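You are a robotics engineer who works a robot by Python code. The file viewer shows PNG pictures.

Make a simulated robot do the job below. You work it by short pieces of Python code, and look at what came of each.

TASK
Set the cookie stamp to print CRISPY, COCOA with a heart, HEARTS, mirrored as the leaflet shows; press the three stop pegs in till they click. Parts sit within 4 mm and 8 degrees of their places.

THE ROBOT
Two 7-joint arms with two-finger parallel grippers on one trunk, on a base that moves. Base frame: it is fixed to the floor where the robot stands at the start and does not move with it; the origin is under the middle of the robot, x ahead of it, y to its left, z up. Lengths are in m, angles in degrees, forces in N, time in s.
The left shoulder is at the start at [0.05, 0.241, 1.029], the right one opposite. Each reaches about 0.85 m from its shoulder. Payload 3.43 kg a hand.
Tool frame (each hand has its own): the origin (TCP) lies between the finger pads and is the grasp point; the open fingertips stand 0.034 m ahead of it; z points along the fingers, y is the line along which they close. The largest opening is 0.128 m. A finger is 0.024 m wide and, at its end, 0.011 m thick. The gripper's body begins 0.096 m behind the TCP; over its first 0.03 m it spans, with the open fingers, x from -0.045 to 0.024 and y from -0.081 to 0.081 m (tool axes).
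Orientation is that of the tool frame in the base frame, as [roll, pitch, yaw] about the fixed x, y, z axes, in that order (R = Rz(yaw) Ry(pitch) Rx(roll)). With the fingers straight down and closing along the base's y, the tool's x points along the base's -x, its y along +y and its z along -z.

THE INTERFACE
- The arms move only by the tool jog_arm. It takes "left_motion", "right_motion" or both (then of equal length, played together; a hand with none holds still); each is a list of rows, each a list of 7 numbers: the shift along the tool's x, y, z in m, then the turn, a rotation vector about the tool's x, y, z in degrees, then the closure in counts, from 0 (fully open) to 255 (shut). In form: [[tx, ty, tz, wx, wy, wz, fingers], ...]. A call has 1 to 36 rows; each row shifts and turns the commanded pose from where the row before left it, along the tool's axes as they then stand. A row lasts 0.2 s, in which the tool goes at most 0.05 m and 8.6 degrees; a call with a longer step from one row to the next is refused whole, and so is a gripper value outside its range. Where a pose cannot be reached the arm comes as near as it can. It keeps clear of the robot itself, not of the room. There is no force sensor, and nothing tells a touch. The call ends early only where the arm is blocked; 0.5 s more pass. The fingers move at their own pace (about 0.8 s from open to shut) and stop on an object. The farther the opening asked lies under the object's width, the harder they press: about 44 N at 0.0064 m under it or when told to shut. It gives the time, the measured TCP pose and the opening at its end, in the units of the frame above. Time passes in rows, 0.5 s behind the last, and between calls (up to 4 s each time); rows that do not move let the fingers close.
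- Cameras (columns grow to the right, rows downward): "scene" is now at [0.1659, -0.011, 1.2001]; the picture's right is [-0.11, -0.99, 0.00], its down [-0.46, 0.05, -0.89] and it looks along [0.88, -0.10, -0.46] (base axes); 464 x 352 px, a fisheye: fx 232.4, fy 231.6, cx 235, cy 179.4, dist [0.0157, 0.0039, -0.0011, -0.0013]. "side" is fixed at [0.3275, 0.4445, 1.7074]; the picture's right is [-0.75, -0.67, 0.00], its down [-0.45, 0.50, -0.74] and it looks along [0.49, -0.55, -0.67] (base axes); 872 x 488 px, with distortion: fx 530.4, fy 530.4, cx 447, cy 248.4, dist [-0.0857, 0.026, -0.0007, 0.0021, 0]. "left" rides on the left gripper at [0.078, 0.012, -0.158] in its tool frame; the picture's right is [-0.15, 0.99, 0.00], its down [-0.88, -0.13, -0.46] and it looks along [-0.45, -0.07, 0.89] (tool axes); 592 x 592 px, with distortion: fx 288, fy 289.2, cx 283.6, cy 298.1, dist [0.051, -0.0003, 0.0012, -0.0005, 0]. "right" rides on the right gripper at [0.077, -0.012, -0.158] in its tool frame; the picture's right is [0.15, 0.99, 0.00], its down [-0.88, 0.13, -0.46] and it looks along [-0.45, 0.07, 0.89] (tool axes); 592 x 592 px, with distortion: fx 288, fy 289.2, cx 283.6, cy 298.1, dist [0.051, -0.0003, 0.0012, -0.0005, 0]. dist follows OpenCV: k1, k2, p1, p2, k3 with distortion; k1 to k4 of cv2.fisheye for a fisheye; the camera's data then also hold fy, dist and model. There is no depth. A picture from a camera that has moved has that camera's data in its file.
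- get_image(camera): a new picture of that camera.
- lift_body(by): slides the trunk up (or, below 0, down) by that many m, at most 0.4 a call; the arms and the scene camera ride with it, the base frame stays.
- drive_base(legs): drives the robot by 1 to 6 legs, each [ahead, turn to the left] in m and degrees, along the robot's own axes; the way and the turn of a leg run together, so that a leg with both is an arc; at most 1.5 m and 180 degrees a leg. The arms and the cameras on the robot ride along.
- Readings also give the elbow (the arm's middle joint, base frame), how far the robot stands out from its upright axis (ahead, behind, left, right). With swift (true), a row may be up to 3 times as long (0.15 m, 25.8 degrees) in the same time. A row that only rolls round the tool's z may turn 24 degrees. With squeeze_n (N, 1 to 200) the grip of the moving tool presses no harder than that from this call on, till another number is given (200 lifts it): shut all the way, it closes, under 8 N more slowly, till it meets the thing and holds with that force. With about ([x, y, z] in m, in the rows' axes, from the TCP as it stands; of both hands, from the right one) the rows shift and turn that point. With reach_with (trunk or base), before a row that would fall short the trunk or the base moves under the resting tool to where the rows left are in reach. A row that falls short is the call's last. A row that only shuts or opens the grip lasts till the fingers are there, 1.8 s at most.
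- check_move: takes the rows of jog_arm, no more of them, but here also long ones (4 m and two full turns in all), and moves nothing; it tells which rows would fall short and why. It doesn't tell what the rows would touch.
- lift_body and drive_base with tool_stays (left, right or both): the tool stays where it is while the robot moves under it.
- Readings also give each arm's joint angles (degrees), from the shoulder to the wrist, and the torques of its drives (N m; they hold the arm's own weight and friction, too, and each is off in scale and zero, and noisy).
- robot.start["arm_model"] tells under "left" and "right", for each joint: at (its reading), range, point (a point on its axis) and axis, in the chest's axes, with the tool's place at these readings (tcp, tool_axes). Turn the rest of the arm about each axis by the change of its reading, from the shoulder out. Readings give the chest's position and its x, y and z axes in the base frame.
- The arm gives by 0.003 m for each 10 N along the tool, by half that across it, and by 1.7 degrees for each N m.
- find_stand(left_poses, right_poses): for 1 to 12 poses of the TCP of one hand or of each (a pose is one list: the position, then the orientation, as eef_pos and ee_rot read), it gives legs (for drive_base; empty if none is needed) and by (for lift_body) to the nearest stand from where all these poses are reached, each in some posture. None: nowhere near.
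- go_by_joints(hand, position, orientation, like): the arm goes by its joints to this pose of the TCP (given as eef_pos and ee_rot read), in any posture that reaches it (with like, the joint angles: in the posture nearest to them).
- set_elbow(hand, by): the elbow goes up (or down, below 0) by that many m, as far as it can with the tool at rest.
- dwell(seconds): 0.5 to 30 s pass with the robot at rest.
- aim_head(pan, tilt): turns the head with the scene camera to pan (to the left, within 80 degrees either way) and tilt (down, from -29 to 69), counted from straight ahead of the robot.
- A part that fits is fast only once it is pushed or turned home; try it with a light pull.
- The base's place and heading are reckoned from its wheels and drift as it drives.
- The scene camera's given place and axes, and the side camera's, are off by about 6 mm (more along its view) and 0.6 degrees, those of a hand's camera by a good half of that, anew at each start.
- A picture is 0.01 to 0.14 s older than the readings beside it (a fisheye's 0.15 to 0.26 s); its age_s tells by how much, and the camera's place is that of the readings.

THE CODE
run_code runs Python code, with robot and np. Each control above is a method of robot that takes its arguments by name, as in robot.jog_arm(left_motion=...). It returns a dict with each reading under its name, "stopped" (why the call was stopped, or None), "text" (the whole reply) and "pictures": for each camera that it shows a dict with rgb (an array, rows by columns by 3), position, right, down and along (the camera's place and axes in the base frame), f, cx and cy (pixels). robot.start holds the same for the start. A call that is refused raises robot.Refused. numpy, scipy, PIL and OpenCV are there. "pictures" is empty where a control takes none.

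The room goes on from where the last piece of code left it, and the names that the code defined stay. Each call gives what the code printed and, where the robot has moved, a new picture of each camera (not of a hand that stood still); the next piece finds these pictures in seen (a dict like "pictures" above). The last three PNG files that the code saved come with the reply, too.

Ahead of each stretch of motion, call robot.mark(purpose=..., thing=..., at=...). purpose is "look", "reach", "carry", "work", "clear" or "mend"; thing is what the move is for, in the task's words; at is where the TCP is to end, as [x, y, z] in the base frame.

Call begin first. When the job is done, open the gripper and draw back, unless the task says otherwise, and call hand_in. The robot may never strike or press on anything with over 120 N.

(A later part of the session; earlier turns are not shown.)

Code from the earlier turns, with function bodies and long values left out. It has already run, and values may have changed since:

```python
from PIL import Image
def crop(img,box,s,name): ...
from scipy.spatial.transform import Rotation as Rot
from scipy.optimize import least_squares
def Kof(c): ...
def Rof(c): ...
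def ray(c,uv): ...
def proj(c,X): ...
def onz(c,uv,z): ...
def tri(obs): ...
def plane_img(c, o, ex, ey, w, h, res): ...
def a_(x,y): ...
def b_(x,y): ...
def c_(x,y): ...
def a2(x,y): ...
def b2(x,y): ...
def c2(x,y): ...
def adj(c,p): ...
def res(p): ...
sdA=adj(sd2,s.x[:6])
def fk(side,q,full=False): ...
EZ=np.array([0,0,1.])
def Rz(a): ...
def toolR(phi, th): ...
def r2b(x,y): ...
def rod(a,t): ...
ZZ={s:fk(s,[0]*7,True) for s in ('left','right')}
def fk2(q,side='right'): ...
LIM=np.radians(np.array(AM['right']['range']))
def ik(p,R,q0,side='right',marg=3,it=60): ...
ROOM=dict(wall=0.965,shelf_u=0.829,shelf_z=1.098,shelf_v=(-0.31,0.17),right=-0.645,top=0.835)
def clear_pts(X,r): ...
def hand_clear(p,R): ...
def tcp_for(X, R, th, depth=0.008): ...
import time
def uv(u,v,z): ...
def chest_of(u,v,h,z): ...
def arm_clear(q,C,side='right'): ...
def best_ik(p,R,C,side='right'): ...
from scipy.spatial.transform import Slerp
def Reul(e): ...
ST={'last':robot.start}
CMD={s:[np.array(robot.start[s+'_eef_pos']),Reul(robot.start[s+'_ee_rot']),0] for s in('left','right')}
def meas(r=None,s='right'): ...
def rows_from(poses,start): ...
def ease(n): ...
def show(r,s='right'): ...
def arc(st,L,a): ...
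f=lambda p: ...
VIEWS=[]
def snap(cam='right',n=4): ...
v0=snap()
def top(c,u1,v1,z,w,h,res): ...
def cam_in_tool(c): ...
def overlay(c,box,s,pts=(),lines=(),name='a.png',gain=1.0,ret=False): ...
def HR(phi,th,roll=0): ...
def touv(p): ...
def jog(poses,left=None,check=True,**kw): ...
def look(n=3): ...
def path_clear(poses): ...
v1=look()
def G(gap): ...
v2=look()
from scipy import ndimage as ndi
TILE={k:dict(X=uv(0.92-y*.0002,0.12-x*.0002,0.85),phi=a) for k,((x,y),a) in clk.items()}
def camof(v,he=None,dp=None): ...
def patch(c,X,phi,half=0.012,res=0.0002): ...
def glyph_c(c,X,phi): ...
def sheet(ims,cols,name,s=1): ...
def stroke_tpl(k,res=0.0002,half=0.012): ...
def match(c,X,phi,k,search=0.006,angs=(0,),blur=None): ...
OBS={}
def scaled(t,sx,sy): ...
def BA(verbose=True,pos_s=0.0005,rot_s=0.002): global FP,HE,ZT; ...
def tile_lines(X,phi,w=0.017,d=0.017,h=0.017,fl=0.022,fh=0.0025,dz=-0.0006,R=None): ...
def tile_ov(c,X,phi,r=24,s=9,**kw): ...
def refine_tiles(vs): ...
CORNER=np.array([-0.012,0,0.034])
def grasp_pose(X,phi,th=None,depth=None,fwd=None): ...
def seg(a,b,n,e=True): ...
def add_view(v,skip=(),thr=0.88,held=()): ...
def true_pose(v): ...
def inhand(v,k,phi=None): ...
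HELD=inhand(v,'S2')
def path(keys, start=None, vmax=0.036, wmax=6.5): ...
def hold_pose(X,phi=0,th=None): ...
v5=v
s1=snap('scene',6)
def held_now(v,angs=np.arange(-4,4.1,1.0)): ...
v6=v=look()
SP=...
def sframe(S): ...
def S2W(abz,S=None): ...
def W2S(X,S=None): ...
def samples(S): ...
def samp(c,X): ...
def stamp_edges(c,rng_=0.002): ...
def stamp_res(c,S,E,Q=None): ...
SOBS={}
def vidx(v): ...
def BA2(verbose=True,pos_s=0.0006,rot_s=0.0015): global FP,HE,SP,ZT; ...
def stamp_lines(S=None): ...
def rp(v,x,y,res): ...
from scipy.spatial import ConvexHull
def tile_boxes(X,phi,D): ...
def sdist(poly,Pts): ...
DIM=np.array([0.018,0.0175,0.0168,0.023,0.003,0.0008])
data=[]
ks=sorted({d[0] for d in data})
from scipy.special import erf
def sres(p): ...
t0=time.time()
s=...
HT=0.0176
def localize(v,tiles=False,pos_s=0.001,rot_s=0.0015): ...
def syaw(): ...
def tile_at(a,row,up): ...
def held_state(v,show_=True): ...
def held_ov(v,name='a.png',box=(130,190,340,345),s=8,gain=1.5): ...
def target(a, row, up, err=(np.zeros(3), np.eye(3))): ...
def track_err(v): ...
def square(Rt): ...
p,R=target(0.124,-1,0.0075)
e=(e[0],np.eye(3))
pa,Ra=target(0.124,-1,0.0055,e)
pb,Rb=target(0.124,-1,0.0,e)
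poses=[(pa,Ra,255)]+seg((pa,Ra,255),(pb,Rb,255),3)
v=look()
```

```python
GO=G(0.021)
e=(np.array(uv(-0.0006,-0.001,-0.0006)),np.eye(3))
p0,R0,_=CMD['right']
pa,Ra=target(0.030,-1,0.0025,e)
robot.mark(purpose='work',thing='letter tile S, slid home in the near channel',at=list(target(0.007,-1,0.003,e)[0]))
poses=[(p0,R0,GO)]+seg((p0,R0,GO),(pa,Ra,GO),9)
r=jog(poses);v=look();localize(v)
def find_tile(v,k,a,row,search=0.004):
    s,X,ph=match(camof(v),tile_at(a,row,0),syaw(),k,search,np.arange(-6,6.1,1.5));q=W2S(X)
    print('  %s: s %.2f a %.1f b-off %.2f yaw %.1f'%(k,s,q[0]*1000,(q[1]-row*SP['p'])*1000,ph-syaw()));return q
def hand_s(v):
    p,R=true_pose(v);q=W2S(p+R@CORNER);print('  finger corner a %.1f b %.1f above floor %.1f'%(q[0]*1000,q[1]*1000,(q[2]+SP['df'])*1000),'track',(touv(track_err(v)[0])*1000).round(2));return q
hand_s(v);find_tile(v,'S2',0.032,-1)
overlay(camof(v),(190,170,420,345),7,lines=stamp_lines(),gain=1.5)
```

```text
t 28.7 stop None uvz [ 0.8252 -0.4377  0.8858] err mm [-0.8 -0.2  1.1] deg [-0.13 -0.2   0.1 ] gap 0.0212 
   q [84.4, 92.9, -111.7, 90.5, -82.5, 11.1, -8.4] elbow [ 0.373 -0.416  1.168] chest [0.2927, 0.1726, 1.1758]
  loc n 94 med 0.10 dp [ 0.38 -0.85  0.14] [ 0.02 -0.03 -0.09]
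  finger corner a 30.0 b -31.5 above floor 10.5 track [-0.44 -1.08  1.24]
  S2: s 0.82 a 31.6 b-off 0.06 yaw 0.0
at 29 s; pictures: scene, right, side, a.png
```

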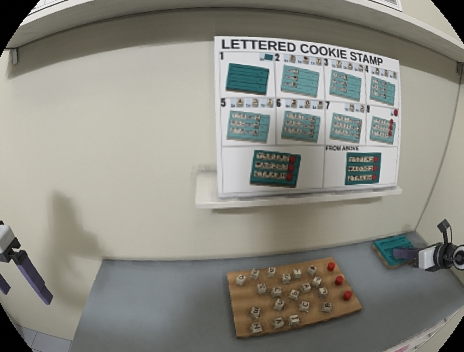

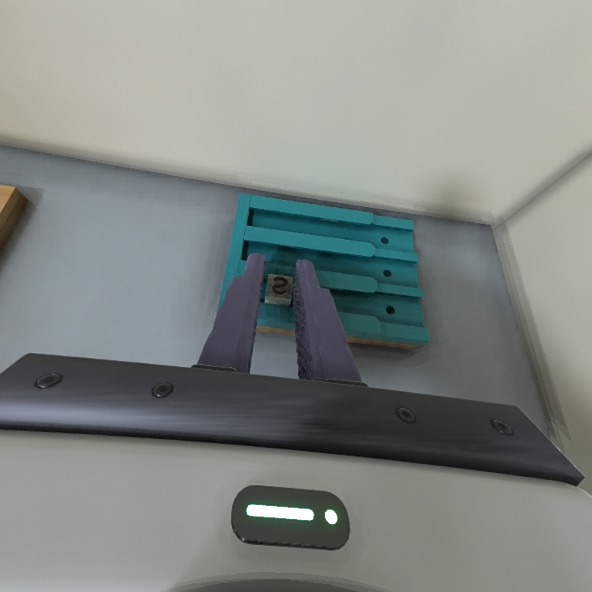

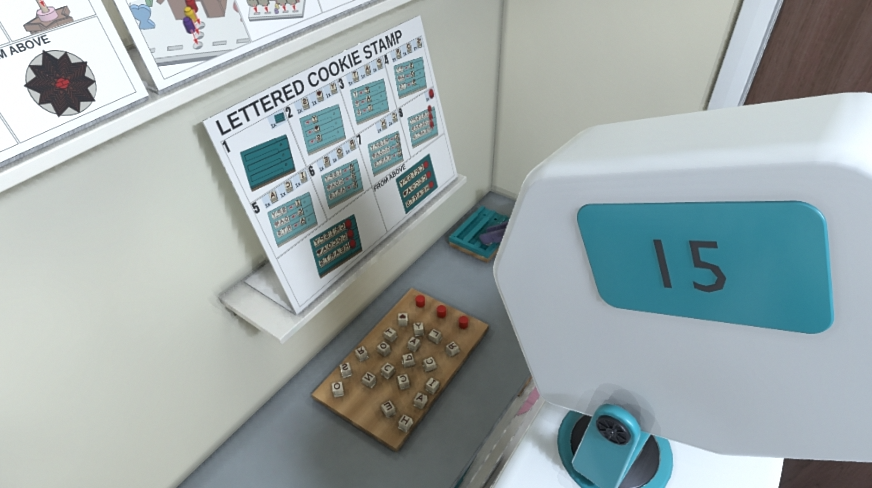

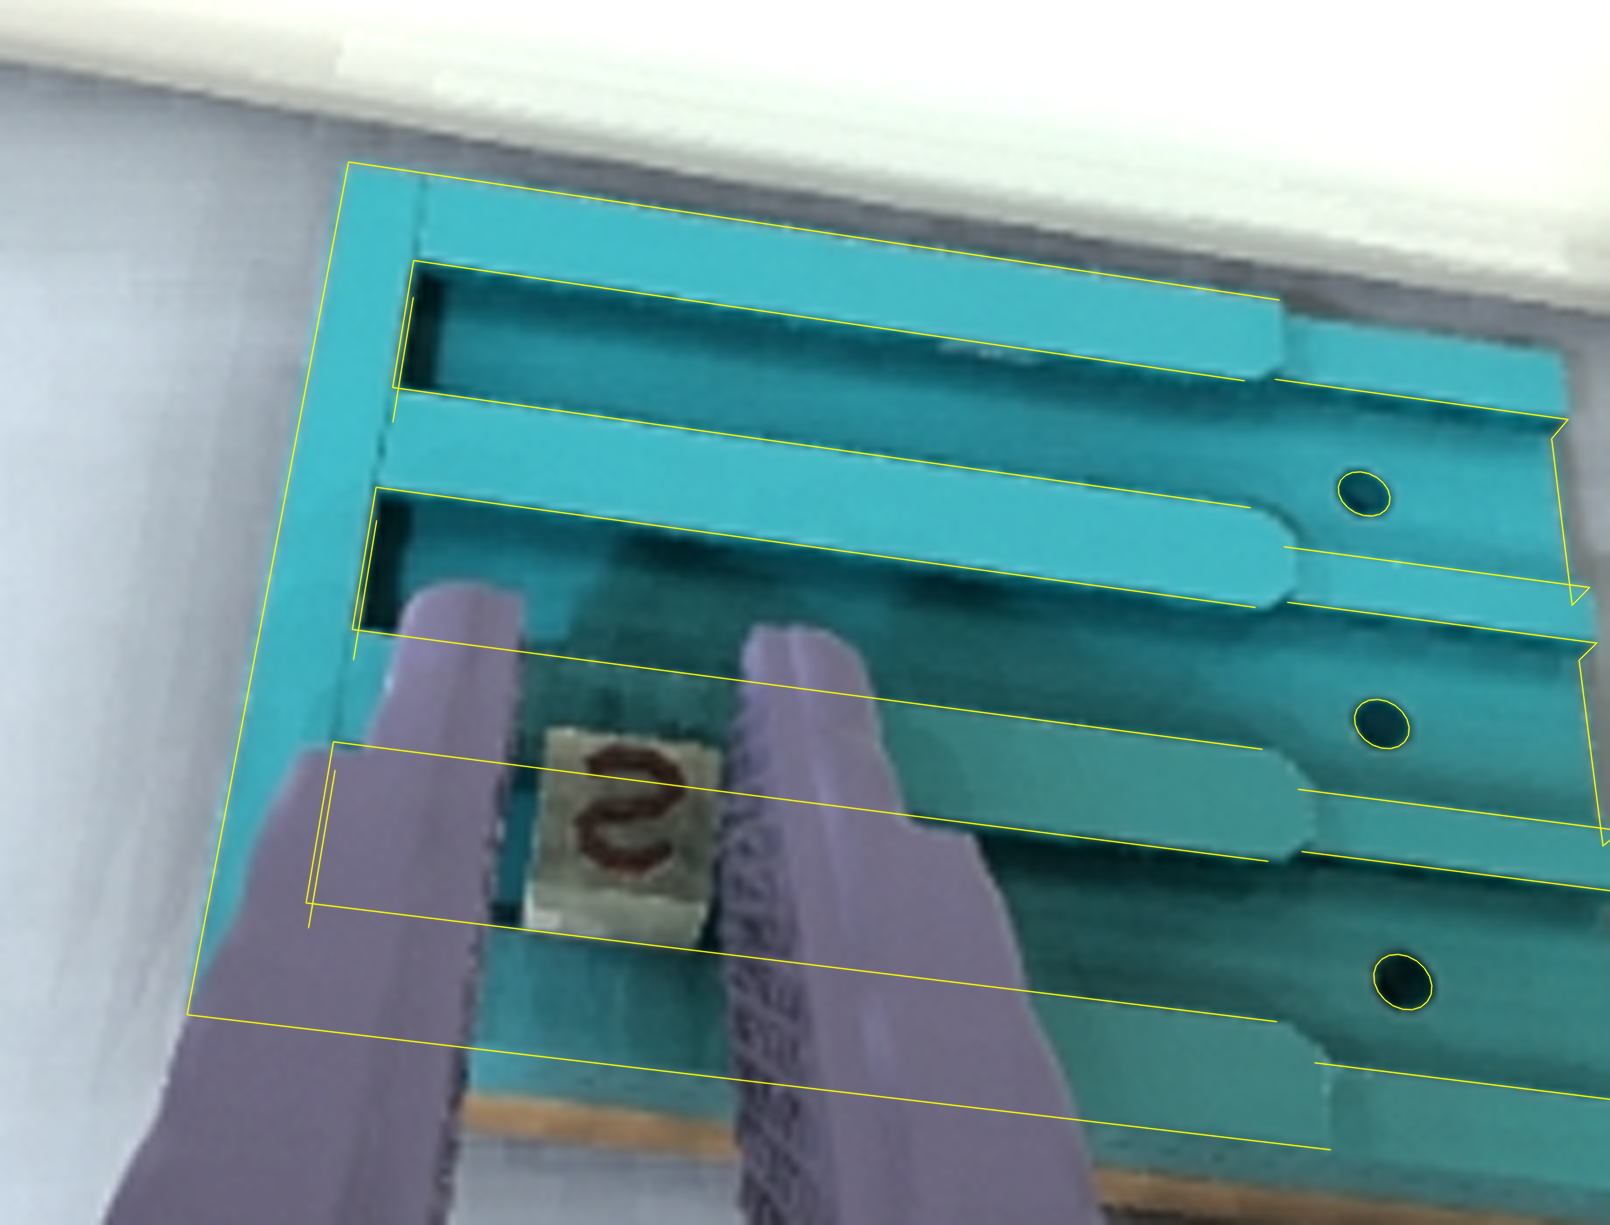

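```python
o,M=sframe(SP)
for w,px in((v6,(75+600/7-.43,180+1000/7-.43)),(v5,(320+800/8-.44,210+1018/8-.44))):
    c=camof(w);d=ray(c,px)[0]@M.T;cs=W2S(c['position']);print('counter z',SP['z']+cs[2]+d[2]*(-SP['B']-cs[1])/d[1])
p0,R0,g=CMD['right'];aS=M[0]
poses=seg((p0,R0,g),(p0-0.0228*aS-0.0005*EZ,R0,g),4)
r=jog(poses);v=look();localize(v);hand_s(v);find_tile(v,'S2',0.009,-1)
TILE['S2']['X0']=TILE['S2']['X']
t=TILE['heart'];pg,Rg=grasp_pose(t['X'],t['phi']-90)
print(hand_clear(pg,Rg),hand_clear(pg+0.025*EZ,Rg))
# shelf edge from the scene camera and the side camera
crop(s1['rgb'],(370,170,420,210),16,'a.png')
sdn=snap('side');crop(sdn['rgb'],(440,160,490,200),16,'b.png')
```

```text
counter z 0.829975565578558
counter z 0.8235242719349012
t 30.0 stop None uvz [ 0.8247 -0.4153  0.8839] err mm [-1.1 -0.6 -0.3] deg [-0.03 -0.2   0.1 ] gap 0.0213 
   q [83.4, 93.0, -111.0, 94.9, -104.1, 11.0, 13.6] elbow [ 0.372 -0.413  1.171] chest [0.2927, 0.1725, 1.1758]
  loc n 92 med 0.07 dp [ 0.38 -0.81  0.14] [ 0.02 -0.01 -0.07]
  finger corner a 7.5 b -31.7 above floor 8.6 track [-0.69 -1.42 -0.16]
  S2: s 0.83 a 9.1 b-off 0.05 yaw 0.0
[0.1209 0.0477 0.3484 0.0462] [0.1209 0.0326 0.3484 0.0712]
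at 30 s; pictures: scene, right, side, a.png, b.png
```

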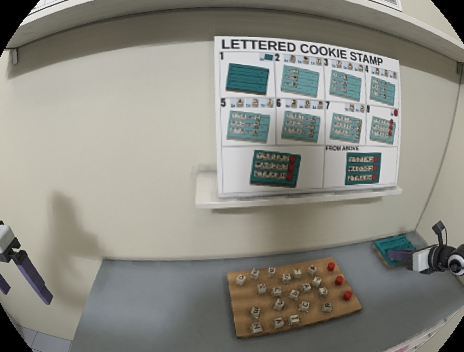

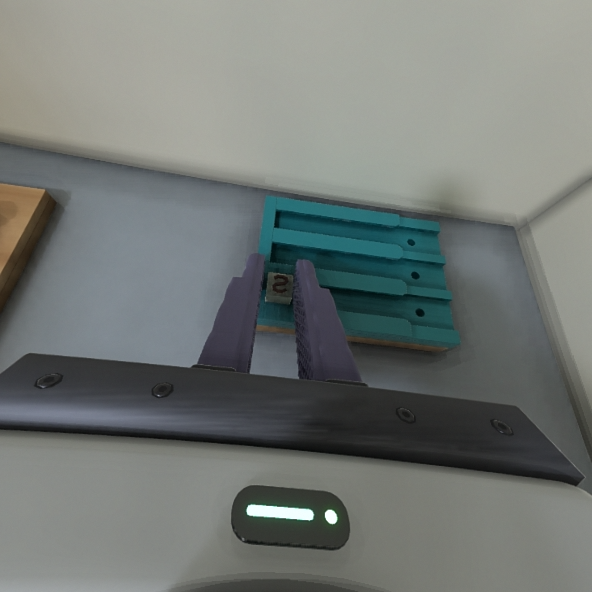

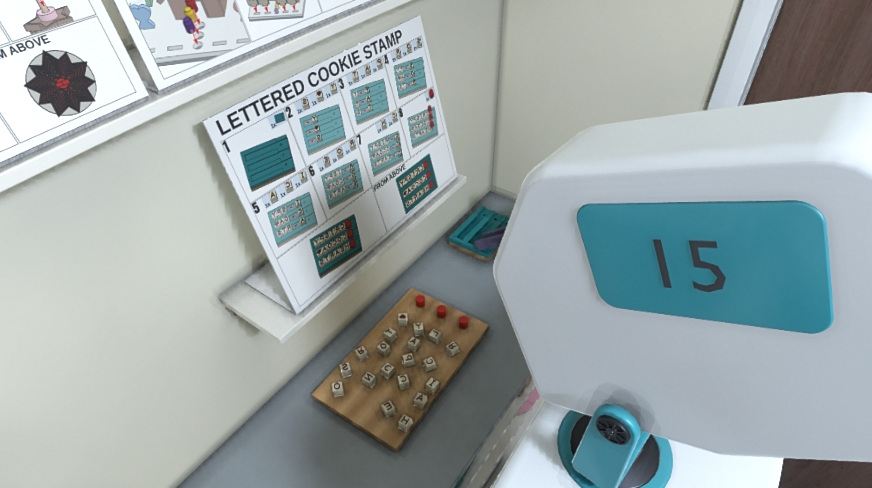

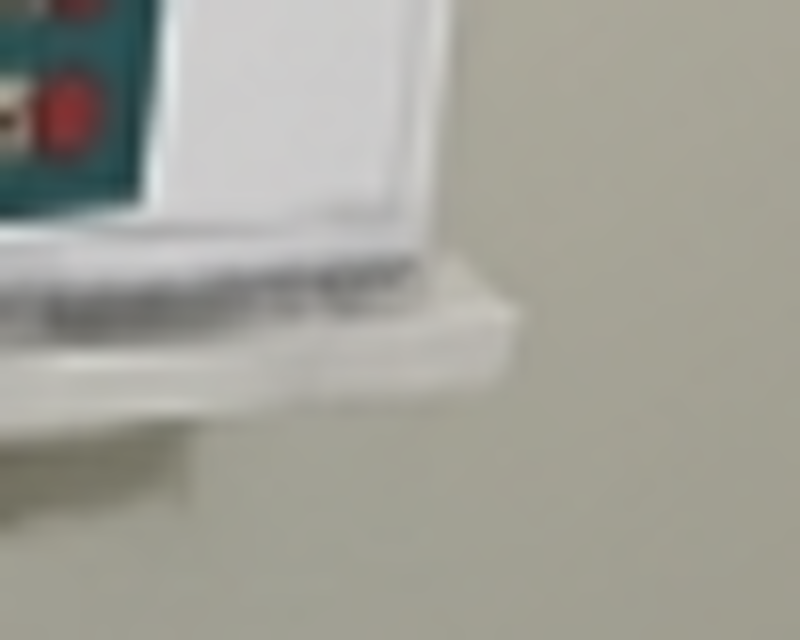

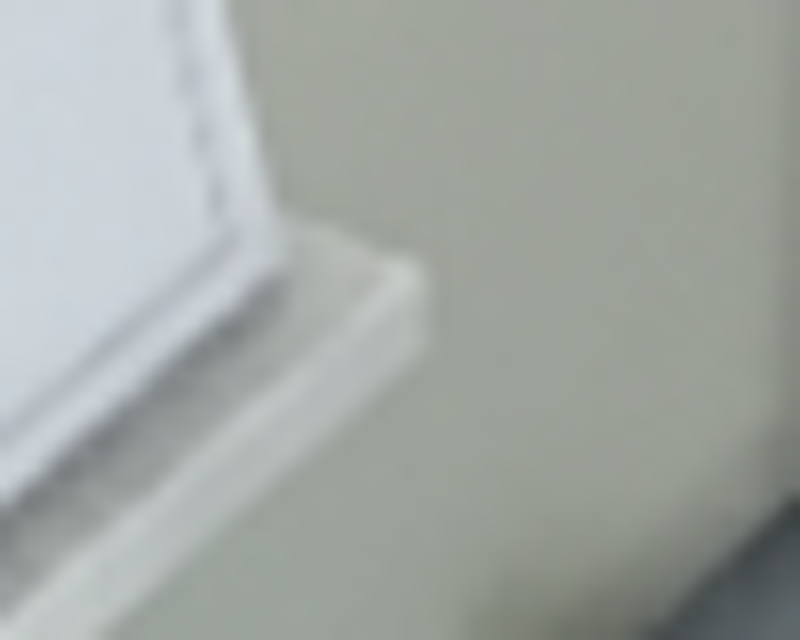

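```python
print('shelf bottom corner',[touv(x) if i==0 else x for i,x in enumerate(tri([(s1,(400.8,193.6)),(sdA,(466.1,181.3))]))])
ZC=0.824;GA=G(0.027)
def grasp_rows(X,phi,lift=0.018,back=np.zeros(3),via=(),up=0.026,**kw):
    p0,R0,g0=CMD['right'];pg,Rg=grasp_pose(X,phi,**kw)
    keys=[(p0+back+lift*EZ,R0,g0,0.012)] if lift else []
    keys+=list(via)+[(pg+up*EZ,Rg,GA),(pg+0.010*EZ,Rg,GA,0.010),(pg,Rg,GA,0.007)]
    poses=path(keys)+[(pg,Rg,255)];return poses,pg
def low_corner(poses): return np.array([touv(p+R@CORNER) for p,R,g in poses])
def after_grasp(k,dphi=0,name='a.png'):
    global HELD
    v=look();got=add_view(v,skip=[k]);i=vidx(v);t=TILE[k]
    if len(got)>=2:
        L=np.array([TILE[j]['X'] for j in got]);U=np.array([OBS[(i,j)] for j in got])
        f=lambda dp:np.r_[((proj(camof(v,dp=dp),L)-U)/0.15).ravel(),dp/np.r_[[0.0008]*3,[0.0015]*3]]
        v['dp']=least_squares(f,np.zeros(6),loss='soft_l1',x_scale=0.001).x
    HELD=inhand(v,k);Rt=HELD['R']@Rz(-dphi);HELD['Ru']=square(Rt)@Rz(dphi);dy=np.degrees(Rot.from_matrix(HELD['Ru'].T@HELD['R']).magnitude());HELD['R']=HELD['Ru']
    t.setdefault('X0',t['X']);t['gone']=True
    print('  landmarks',len(got),'dp',(touv(v.get('dp',np.zeros(6))[:3])*1000).round(2),'held',k,'s %.2f'%HELD['s'],(HELD['x']*1000).round(1),'yaw off %.1f'%dy)
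    p,R=true_pose(v);im=overlay(camof(v),(240,245,320,325),6,lines=tile_lines(p+R@HELD['x'],0,w=0.018,d=0.0175,fl=0.0235,fh=0.003,h=0.0168,dz=-0.0008,R=R@HELD['R']),gain=1.6,ret=True)
    Image.fromarray(im).save(name);return v
t=TILE['heart']
poses,pg=grasp_rows(t['X'],t['phi']-90,back=0.001*aS)
print(len(poses),path_clear(poses));print(low_corner(poses))
```

```text
shelf bottom corner [array([ 0.8313, -0.3054,  1.1036]), [0.0027276469369790835, 0.002727646936978941]]
15 [0.1209 0.0339 0.1604 0.0462]
[[ 0.8451 -0.4148  0.8594]
 [ 0.8454 -0.412   0.8694]
 [ 0.848  -0.3844  0.8715]
 [ 0.8511 -0.3495  0.8712]
 [ 0.854  -0.3146  0.8708]
 [ 0.8569 -0.2797  0.8705]
 [ 0.8597 -0.2449  0.8702]
 [ 0.8624 -0.2101  0.8699]
 [ 0.865  -0.1754  0.8696]
 [ 0.8673 -0.1423  0.8688]
 [ 0.8681 -0.1319  0.8622]
 [ 0.8681 -0.1319  0.8533]
 [ 0.8681 -0.1319  0.8464]
 [ 0.8681 -0.1319  0.8432]
 [ 0.8681 -0.1319  0.8432]]
at 30 s; pictures: none, as the robot has not moved
```

```python
robot.mark(purpose='reach',thing='heart tile',at=list(pg))
r=jog(poses);v=after_grasp('heart',90)
```

```text
t 34.6 stop None uvz [ 0.8518 -0.1438  0.8732] err mm [-0.5 -0.6 -0.3] deg [-0.05 -0.1   0.04] gap 0.017 
   q [81.9, 73.6, -110.9, 105.9, -105.3, 11.5, 4.9] elbow [ 0.474 -0.392  1.16 ] chest [0.2911, 0.173, 1.1793]
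  landmarks 6 dp [0.18 0.37 0.54] held heart s 0.90 [-4.4  0.4 26.9] yaw off 1.1
at 35 s; pictures: scene, right, side, a.png
```

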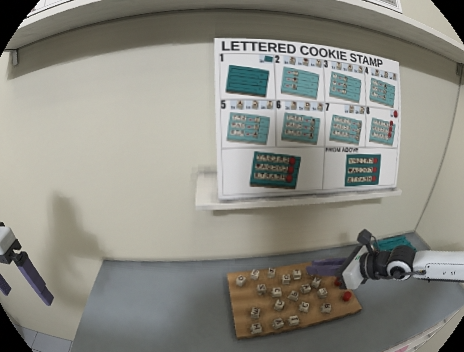

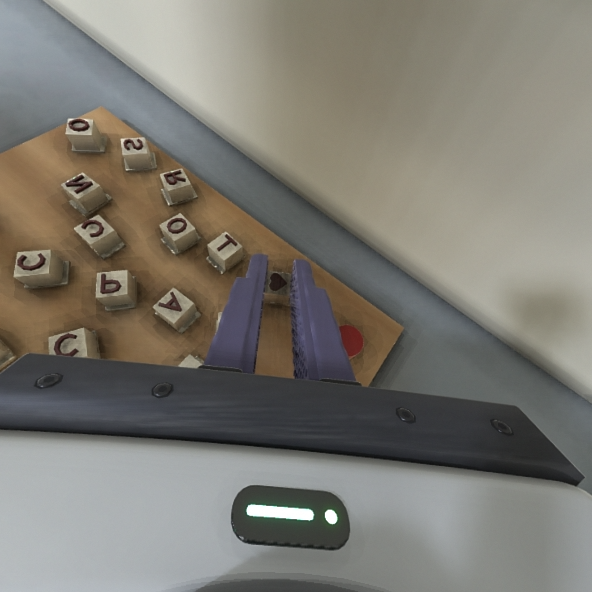

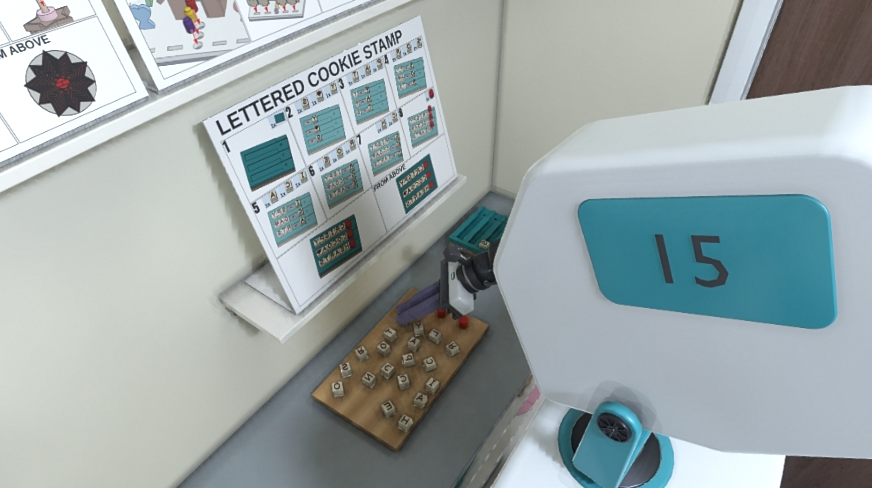

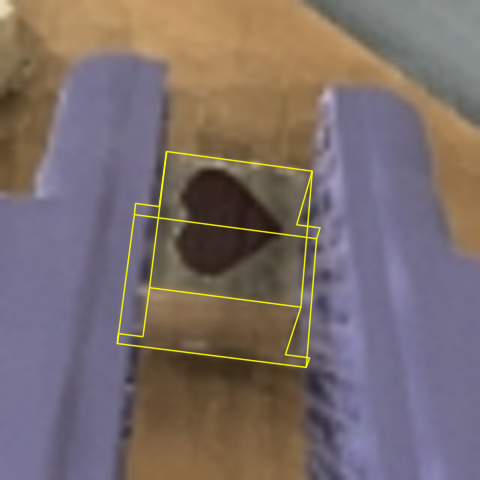

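```python
SPOT=uv(0.82,-0.30,ZC+HT)
def set_and_swing(k,dphi,ph1,lift=0.029):
    # set the held tile down with hand yaw ph1, swing the open fingers round it to its side faces
    p0,R0,_=CMD['right'];Rt=Rz(6.9+ph1+dphi);R1=Rt@HELD['R'].T;p1=SPOT+0.0006*EZ-R1@HELD['x']
    top_=p1.copy();top_[2]=p0[2]+lift
    mid=(p0+lift*EZ)*0.25+top_*0.75;Rm=Slerp([0,1],Rot.from_matrix([R0,R1]))(0.8).as_matrix()
    poses=path([(p0+lift*EZ,R0,255,0.014),(mid,Rm,255),(p1+0.014*EZ,R1,255,0.02),(p1,R1,255,0.007)])
    gw=G(0.040);poses+=[(p1,R1,255),(p1,R1,gw)]
    print(len(poses),path_clear(poses))
    robot.mark(purpose='carry',thing=k+' tile, set down to grip it the right way round',at=list(p1))
    jog(poses);v=look();c=camof(v)
    s,X,a=match(c,SPOT,ph1+dphi,k,0.004,np.arange(-8,8.1,1));print('  set down',s,touv(X),a)
    TILE[k]['X']=X;TILE[k]['phi']=ph1+dphi;return v
def swing_grasp(k,ph1):
    t=TILE[k];g=CMD['right'][2];n=14;poses=[]
    for s in ease(n):
        p,R=grasp_pose(t['X'],ph1+(t['phi']-ph1)*s);poses.append((p,R,g))
    poses.append((p,R,255));robot.mark(purpose='reach',thing=k+' tile',at=list(p))
    print(len(poses),path_clear(poses));jog(poses);return after_grasp(k)
v=set_and_swing('heart',90,-45)
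```

```text
20 [0.1209 0.0335 0.3484 0.0353]
t 39.0 stop None uvz [ 0.8071 -0.2873  0.8624] err mm [-0.1 -0.7  0.1] deg [-0.06 -0.02  0.12] gap 0.0401 
   q [64.8, 66.0, -94.2, 116.0, -162.9, 85.9, 111.6] elbow [ 0.501 -0.376  1.115] chest [0.2915, 0.1725, 1.1775]
  set down 0.92966413 [ 0.8195 -0.298   0.8416] 44.0
at 39 s; pictures: scene, right, side
```

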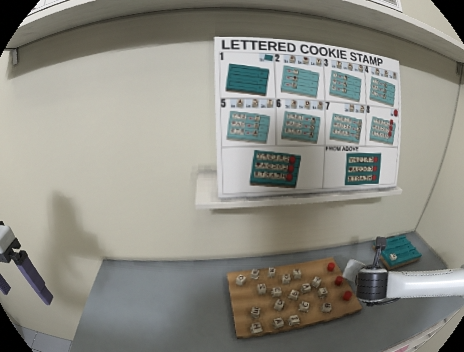

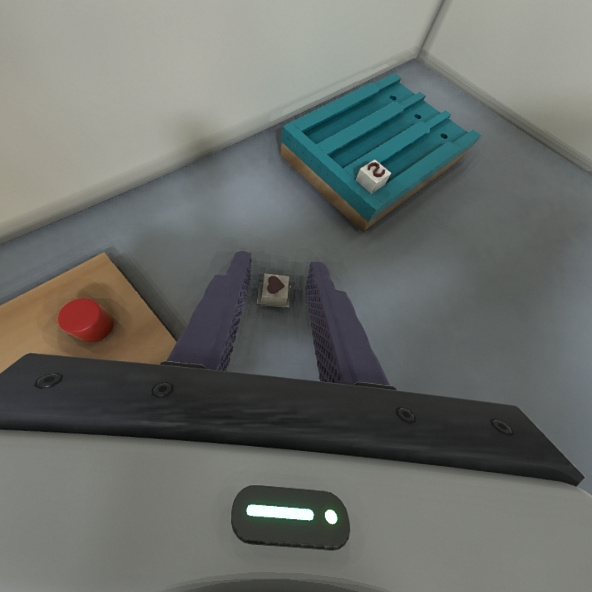

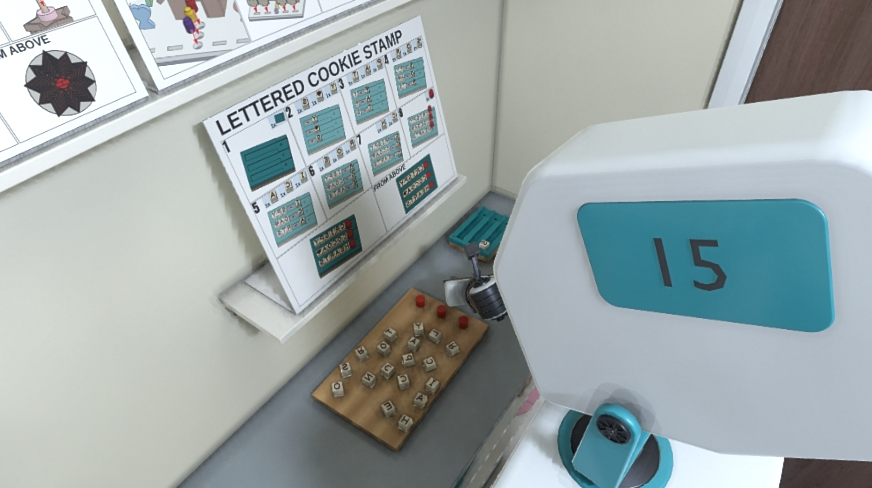

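```python
localize(v);vS=v
def swing_grasp(k,ph1):
    t=TILE[k];g=CMD['right'][2];n=14;poses=[]
    for s in ease(n):
        p,R=grasp_pose(t['X'],ph1+(t['phi']-ph1)*s);poses.append((p+0.003*np.sin(np.pi*s)*EZ,R,g))
    poses+=[(p,R,g),(p,R,255)];robot.mark(purpose='reach',thing=k+' tile',at=list(p))
    print(len(poses),path_clear(poses));jog(poses);return after_grasp(k)
# height of the seated S from this oblique view and the last overhead one
Xa=match(camof(vS),tile_at(0.009,-1,0),syaw(),'S2',0.004)[1];vb=VIEWS[vidx(vS)-2];Xb=match(camof(vb),tile_at(0.009,-1,0),syaw(),'S2',0.004)[1]
X,e_=tri([(camof(vS),proj(camof(vS),Xa)[0]),(camof(vb),proj(camof(vb),Xb)[0])]);print('seated S',W2S(X)*1000,'HT',W2S(X)[2]+SP['df'],e_)
v=swing_grasp('heart',-45)
```

```text
loc n 95 med 0.07 dp [-0.08  0.02  0.27] [ 0.01 -0.02 -0.02]
seated S [  9.1151 -33.0873  11.418 ] HT 0.01784497506487657 [4.1517611181706816e-05, 4.151761118158359e-05]
16 [0.1502 0.075  0.1578 0.0341]
Traceback (most recent call last):
  File "code34", line 12, in <module>
    v=swing_grasp('heart',-45)
  File "code34", line 8, in swing_grasp
    print(len(poses),path_clear(poses));jog(poses);return after_grasp(k)
                                        ~~~^^^^^^^
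  File "code14", line 9, in jog
    if 'every row is in reach' not in c['text']: raise RuntimeError(c['text'])
                                                 ^^^^^^^^^^^^^^^^^^^^^^^^^^^^^
RuntimeError: right hand would fall short: row 4, 5, 6, 7, 8 (row 4: joint 3, 5 at its end (1 is at the shoulder); short by 0.003 m and 6.0 degrees; another posture of the arm reaches the last pose; with reach_with the robot looks for a place from which the rows are in reach)
at 39 s; pictures: scene, side
```

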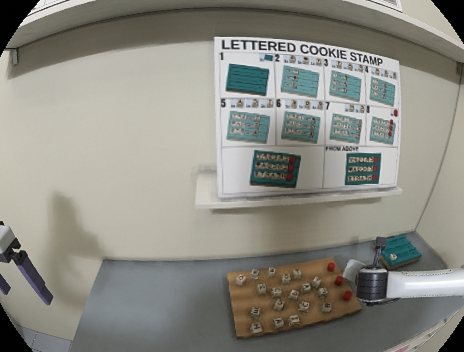

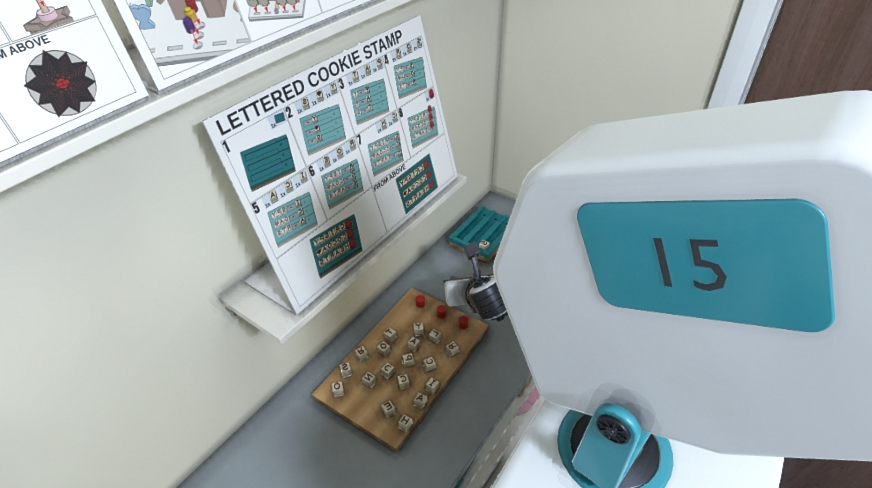

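```python
def chest_now(z=None):
    r=ST['last'];p=np.array(r['chest position'],float)
    if z is not None: p[2]=z
    return p,np.array(r['chest axes'],float).T
SH=np.array([0.05,-0.2412,0])
def ik_sw(p,R,C,psi,sgn=1):
    # analytic arm: psi = elbow swivel (0 down, 90 out to the right, 180 up)
    pc=C[1].T@(p-C[0]);Rc=C[1].T@R;W=pc-0.236*Rc[:,2];d=W-SH;D=np.linalg.norm(d);l1=np.hypot(0.31,0.02);l2=np.hypot(0.30,0.02)
    if D>l1+l2-0.003: return None
    n=d/D;dn=-EZ+n*n[2];dn/=np.linalg.norm(dn);out=np.cross(dn,n)
    e=np.cos(np.radians(psi))*dn+np.sin(np.radians(psi))*out
    x=(l1**2-l2**2+D*D)/(2*D);E=SH+x*n+np.sqrt(l1**2-x*x)*e
    inner=np.arccos((l1**2+l2**2-D*D)/(2*l1*l2));q4=np.pi-inner-np.arctan2(0.02,0.31)-np.arctan2(0.02,0.30);q4=np.pi-inner+0*q4
    best=None
    # the elbow axis sits 0.02 ahead of the straight arm, so the bend reads more than the triangle's
    q4=np.pi-inner+np.arctan2(0.02,0.31)+np.arctan2(0.02,0.30)
    W0=np.array([0.02,0,-0.31])+rod(np.array([0,-1.,0]),q4)@np.array([-0.02,0,-0.30]);E0=np.array([0.02,0,-0.31])
    def fr(a,b):
        a=a/np.linalg.norm(a);b=b-a*(a@b);b/=np.linalg.norm(b);return np.array([a,b,np.cross(a,b)]).T
    R3=fr(d,E-SH)@fr(W0,E0).T
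    a=Rot.from_matrix(R3).as_euler('YXZ');q123=-a
    R4=R3@rod(np.array([0,-1.,0]),q4);Rw=R4.T@Rc@ZZ['right'][1].T
    b=-Rot.from_matrix(Rw).as_euler('ZYZ')
    if np.sign(b[1])!=sgn: b=np.array([b[0]+np.pi,-b[1],b[2]+np.pi])
    q=np.r_[q123,q4,b];q=(q+np.pi)%(2*np.pi)-np.pi
    if q[0]<-1.6:q[0]+=2*np.pi
    return q
C=chest_now();p,R=meas()
for psi in(60,80,90,100,120):
    q=ik_sw(p,R,C,psi);t_,Rt,Ps,_=fk2(q);print(psi,np.degrees(q).round(0),np.linalg.norm(C[0]+C[1]@t_-p).round(4),touv(C[0]+C[1]@Ps[3]).round(3))
def band(p,R,C):
    s=''
    for psi in range(0,181,10):
        q=ik_sw(p,R,C,psi)
        if q is None: return 'far'.ljust(19)
        mg=np.degrees(np.minimum(q-LIM[:,0],LIM[:,1]-q));j=mg.argmin();rm,bd=arm_clear(q,C)
        s+=str(j+1) if mg[j]<3 else('r' if rm<0.005 else 'b' if bd<0 else 's' if np.degrees(q[5])<18 else '.')
    return s
TG=[]
for k,t in TILE.items():
    if k in('N','L','S2','heart'): continue
    ph={'R1':t['phi']-90,'P':t['phi']+90,'C3':t['phi']+90}.get(k,t['phi']);TG.append((k+' %d'%ph,)+grasp_pose(t['X'],ph))
for ph in(-45,-20,0,20,45): TG.append(('spot %d'%ph,)+grasp_pose(SPOT,ph))
for a,row in((0.13,-1),(0.13,1),(0.01,0)): TG.append(('st %.2f %d'%(a,row),)+grasp_pose(tile_at(a,row,0),0))
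zs=(1.177,1.12,1.07,1.03,0.98)
print(' '*12+'  '.join(('z=%.2f'%z).ljust(19) for z in zs))
for n_,p,R in TG: print(n_.ljust(12)+'  '.join(band(p,R,chest_now(z)) for z in zs))
```

```text
60 [ 13.  50. -28. 116. 179.  90.  80.] 0.0001 [ 0.435 -0.333  0.98 ]
80 [  33.   62.  -56.  116. -171.   89.   97.] 0.0001 [ 0.468 -0.368  1.051]
90 [  51.   66.  -78.  116. -166.   87.  106.] 0.0001 [ 0.487 -0.375  1.089]
100 [  71.   66. -102.  116. -161.   85.  114.] 0.0001 [ 0.508 -0.375  1.127]
120 [ 101.   57. -139.  116. -153.   78.  130.] 0.0001 [ 0.55  -0.352  1.198]
            z=1.18               z=1.12               z=1.07               z=1.03               z=0.98             
O1 -37      b...5555.......3333  2r6665566.......222  2666656666.......22  2666656666.......22  26666666666.......2
S1 -34      ....5555.......3333  .rrr5555........333  rr6665566.......333  2666656666.......33  2666656666.......33
R1 69       ..............33333  rr...........333333  rrrr.........333333  rrrrrr.......333333  6rrrrrr......333333
O2 -9       .5555555555...33333  .55555555.....33333  .555555.......33333  r55555r.......33333  655556r........3333
T -3        5555555555555533333  555555555....333333  555555.......333333  55555r.......333333  5555rrr......333333
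Y -45       ....55555.....33333  rr66655666....33333  r666656666.....3333  r6666666666....3333  66666666666....3333
A1 -85      66666666666....3333  666666666666...3333  6666666666666...333  6666666666666...333  6666666666666...333
C1 87       6.............33333  6r...........333333  66rr.........333333  66rrr........333333  66rrrrr......333333
P -36       b..6655566.....3333  b.66665666.....3333  .6666666666.....333  66666666666......33  66666666666......33
C2 -37      b.66665666.....3332  b6666666666......32  66666666666.......2  666666666666......3  666666666666......b
C3 -27      b....55555....33333  b..6655666.....3333  b6666666666.....333  66666666666.....333  66666666666......33
R2 72       66..........3333333  66.........33333333  666.......333333333  666.......333333333  666r.....3333333333
E -22       bb.6655566......222  b.666666666......22  b6666666666......22  66666666666.......2  66666666666.......b
H 94        6............333333  66...........333333  66rrr........333333  66rrrr.......333333  66rrrrr.....3333333
A2 -80      6666666666677772222  666666666666777.222  6666666666666....22  6666666666666....22  66666666666666....2
I 90        66...........333333  666.........3333333  666.........3333333  666r.......33333333  666rr......33333333
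spot -45    ...55555555..333333  ..5555555...3333333  rr555555....3333333  rr55555.....3333333  r655556.....3333333
spot -20    5555555555555333333  55555555..533333333  5555......333333353  555.......333333353  555......3333333333
spot 0      ...........53333333  ..........113533333  ..........111533333  rr.......1111153733  rrr......111111133.
spot 20     ..........s13333333  ..........111333333  ..........11113333.  .........11111133..  6r.......11111111..
spot 45     .............333333  ...........33333333  6.........133333333  6rr.......13333333.  66r......113333333.
st 0.13 -1  .............333333  ...........13333333  ..........1113333..  .........1111333...  ........11111133...
st 0.13 1   ..............33333  .............333333  ............3333333  ...........33333333  rr.........33333333
st 0.01 0   ...........s3333333  ...........33333333  ..........113333333  rrr......111333333.  rrr......111333333.
at 39 s; pictures: none, as the robot has not moved
```

```python
HT=0.0178
robot.mark(purpose='reach',thing='heart tile',at=list(grasp_pose(TILE['heart']['X'],45)[0]))
r=robot.lift_body(by=-0.10,tool_stays='both');ST['last']=r;print(r['text'])
p,R=meas();print('shift',touv(p-CMD['right'][0])*1000)
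def swivel(r=None):
    r=r or ST['last'];q=np.radians(r['right_joint angles']);_,_,Ps,_=fk2(q);n=Ps[5]-SH;n/=np.linalg.norm(n);dn=-EZ+n*n[2];dn/=np.linalg.norm(dn);e=Ps[3]-SH
    return np.degrees(np.arctan2(e@np.cross(dn,n),e@dn))
print('swivel',swivel())
def swing_rows(k,ph1):
    t=TILE[k];g=CMD['right'][2];n=14;poses=[]
    for s in ease(n):
        p,R=grasp_pose(t['X'],ph1+(t['phi']-ph1)*s);poses.append((p+0.003*np.sin(np.pi*s)*EZ,R,g))
    return poses+[(p,R,g),(p,R,255)]
def chk(poses): return robot.check_move(right_motion=rows_from(poses,CMD['right']))['text']
print(chk(swing_rows('heart',-45)))
v=look();localize(v);print(touv(track_err(v)[0])*1000, touv(match(camof(v),TILE['heart']['X'],45,'heart',0.004)[1]))
```

```text
t: 41.2
left_eef_pos: [0.6087, 0.6273, 1.0208]
left_ee_rot: [180.0, -0.1, -171.9]
left_finger_gap: 0.1281
left_joint angles: [118.8, 74.7, -90.3, 103.9, 104.9, -114.6, 32.4]
left_joint torques: [7.29, -4.05, 6.17, -1.24, -0.18, 0.19, -0.04]
left_elbow: [0.3526, 0.7246, 1.128]
right_eef_pos: [0.8356, -0.1891, 0.8624]
right_ee_rot: [-180.0, -51.9, -38.3]
right_finger_gap: 0.0401
right_joint angles: [76.0, 70.9, -88.7, 123.9, -151.4, 93.1, 101.9]
right_joint torques: [9.01, 1.09, 6.57, 0.98, -1.01, 0.17, 0.13]
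right_elbow: [0.5299, -0.3244, 1.0508]
trunk travel left (down, up): [-0.25, 0.151]
robot x, y, heading: [0.2883, 0.1724, 8.0]
stands out: [0.533, 0.28, 0.595, 0.59]
chest position: [0.2916, 0.172, 1.0796]
chest axes: [[0.99, 0.1409, 0.0], [-0.1409, 0.99, 0.0], [0.0, 0.0, 1.0]]
head pan, tilt: [-6.5, 27.6]
shift [-0.411  -1.4701  0.1153]
swivel 91.95462550982437
every row is in reach
  loc n 95 med 0.07 dp [0.11 0.42 0.9 ] [ 0.05 -0.04  0.02]
[-0.2992 -1.0502  1.0111] [ 0.8197 -0.2981  0.8416]
at 41 s; pictures: scene, side
```

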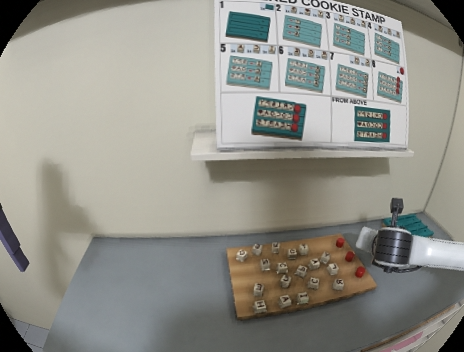

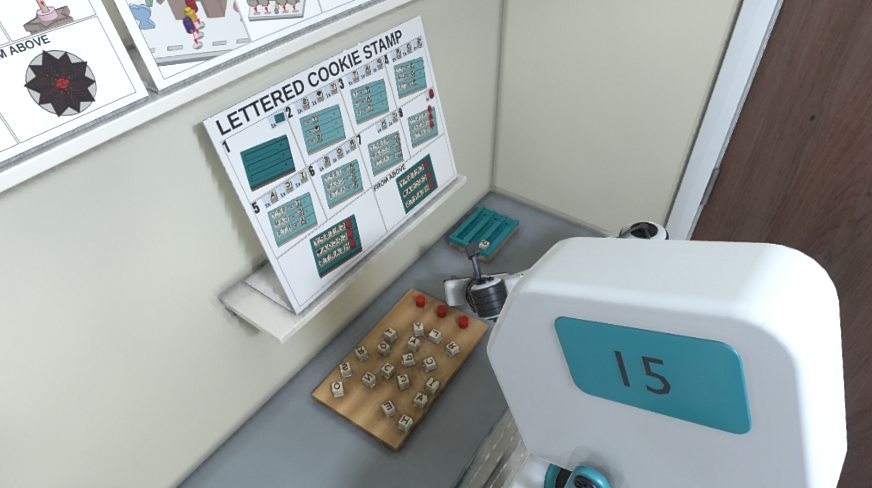

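```python
def after_grasp2(k):
    # regrip on the counter: the stamp is the landmark if it is in view
    return after_grasp(k)
r=jog(swing_rows('heart',-45));print('swivel',swivel());v=after_grasp('heart')
```

```text
t 46.2 stop None uvz [ 0.806  -0.3127  0.862 ] err mm [-0.9 -2.   0.5] deg [ 0.18  0.1  -0.06] gap 0.0167 
   q [72.6, 91.5, -86.1, 88.3, -38.2, 48.3, -72.8] elbow [ 0.385 -0.416  1.075] chest [0.2916, 0.1721, 1.0795]
swivel 100.19425742221227
  landmarks 1 dp [0. 0. 0.] held heart s 0.86 [-5.5 -0.1 26.2] yaw off 1.3
at 46 s; pictures: scene, right, side, a.png
```

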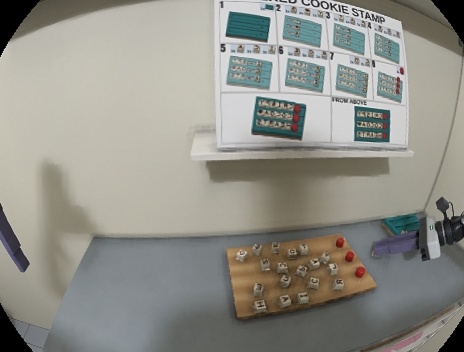

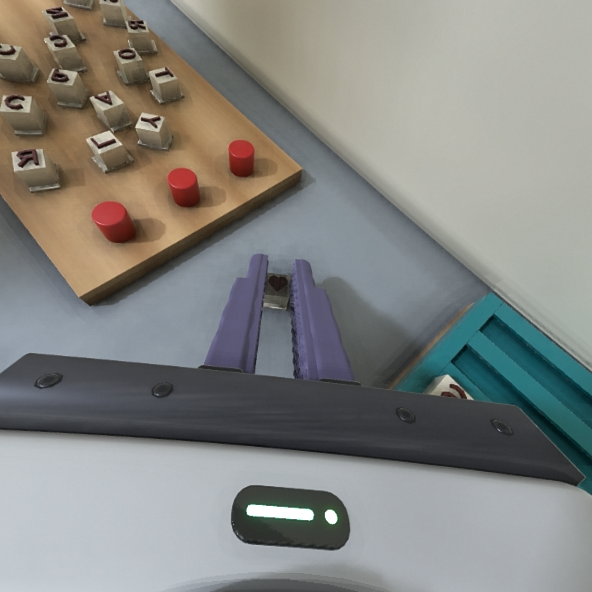

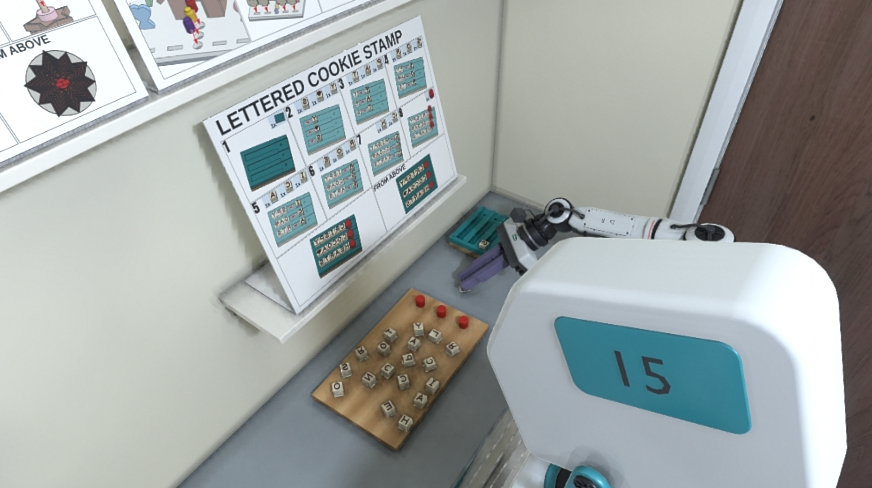

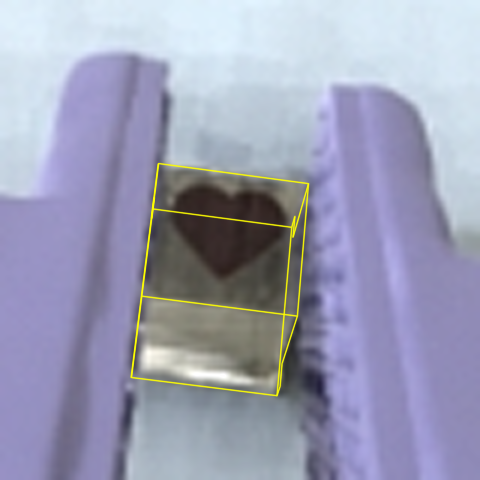

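```python
EB=uv(-0.0006,-0.0013,0.0)
def carry_rows(row,a=0.125,lift=0.028,via=()):
    p0,R0,_=CMD['right'];e=(EB,np.eye(3));pe,Re=target(a,row,0.008,e);pt=pe+0.020*EZ
    z1=max(p0[2]+lift,pe[2]+0.010);pl=p0.copy();pl[2]=z1
    keys=[(pl,R0,255,0.014)]+list(via)+[(pt,Re,255),(pe,Re,255,0.007)]
    return path(keys),pe
def carry(row,a=0.125,**kw):
    poses,pe=carry_rows(row,a,**kw);cl=path_clear(poses);print('carry rows',len(poses),'clear',cl);assert cl.min()>0.012
    robot.mark(purpose='carry',thing='letter tile '+HELD['k'].rstrip('123'),at=list(pe))
    r=jog(poses);assert not r['stopped'];v=look();localize(v);held_state(v);print('  track',(touv(track_err(v)[0])*1000).round(2),'swivel %.0f'%swivel());return v
def lower(v,row,a=0.125):
    e=track_err(v);e=(0.75*e[0]+0.25*EB,np.eye(3))
    pa,Ra=target(a,row,0.006,e);pb,Rb=target(a,row,0.0002,e)
    r=jog([(pa,Ra,255)]+seg((pa,Ra,255),(pb,Rb,255),3));v=look();localize(v);q=held_state(v);print('  track',(touv(track_err(v)[0])*1000).round(2));return v,q
v=carry(0);held_ov(v,s=6)
```

```text
carry rows 14 clear [0.1502 0.0821 0.0433 0.0409]
t 49.5 stop None uvz [ 0.8616 -0.534   0.8916] err mm [ 0.9 -1.9  0.5] deg [-0.14 -0.2  -0.21] gap 0.0167 
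   q [69.0, 87.8, -76.3, 66.3, -59.5, 36.4, -37.0] elbow [ 0.403 -0.411  1.072] chest [0.2916, 0.172, 1.0795]
  loc n 78 med 0.05 dp [-0.95 -0.15 -0.16] [ 0.05  0.02 -0.12]
  held s 0.77 x [-5.5 -0.  26.1] a 126.0 b-off 0.35 foot above floor 8.23 rot [-0.19  0.21 -0.1 ]
  track [-0.05 -2.08  0.3 ] swivel 96
at 49 s; pictures: scene, right, side, a.png
```

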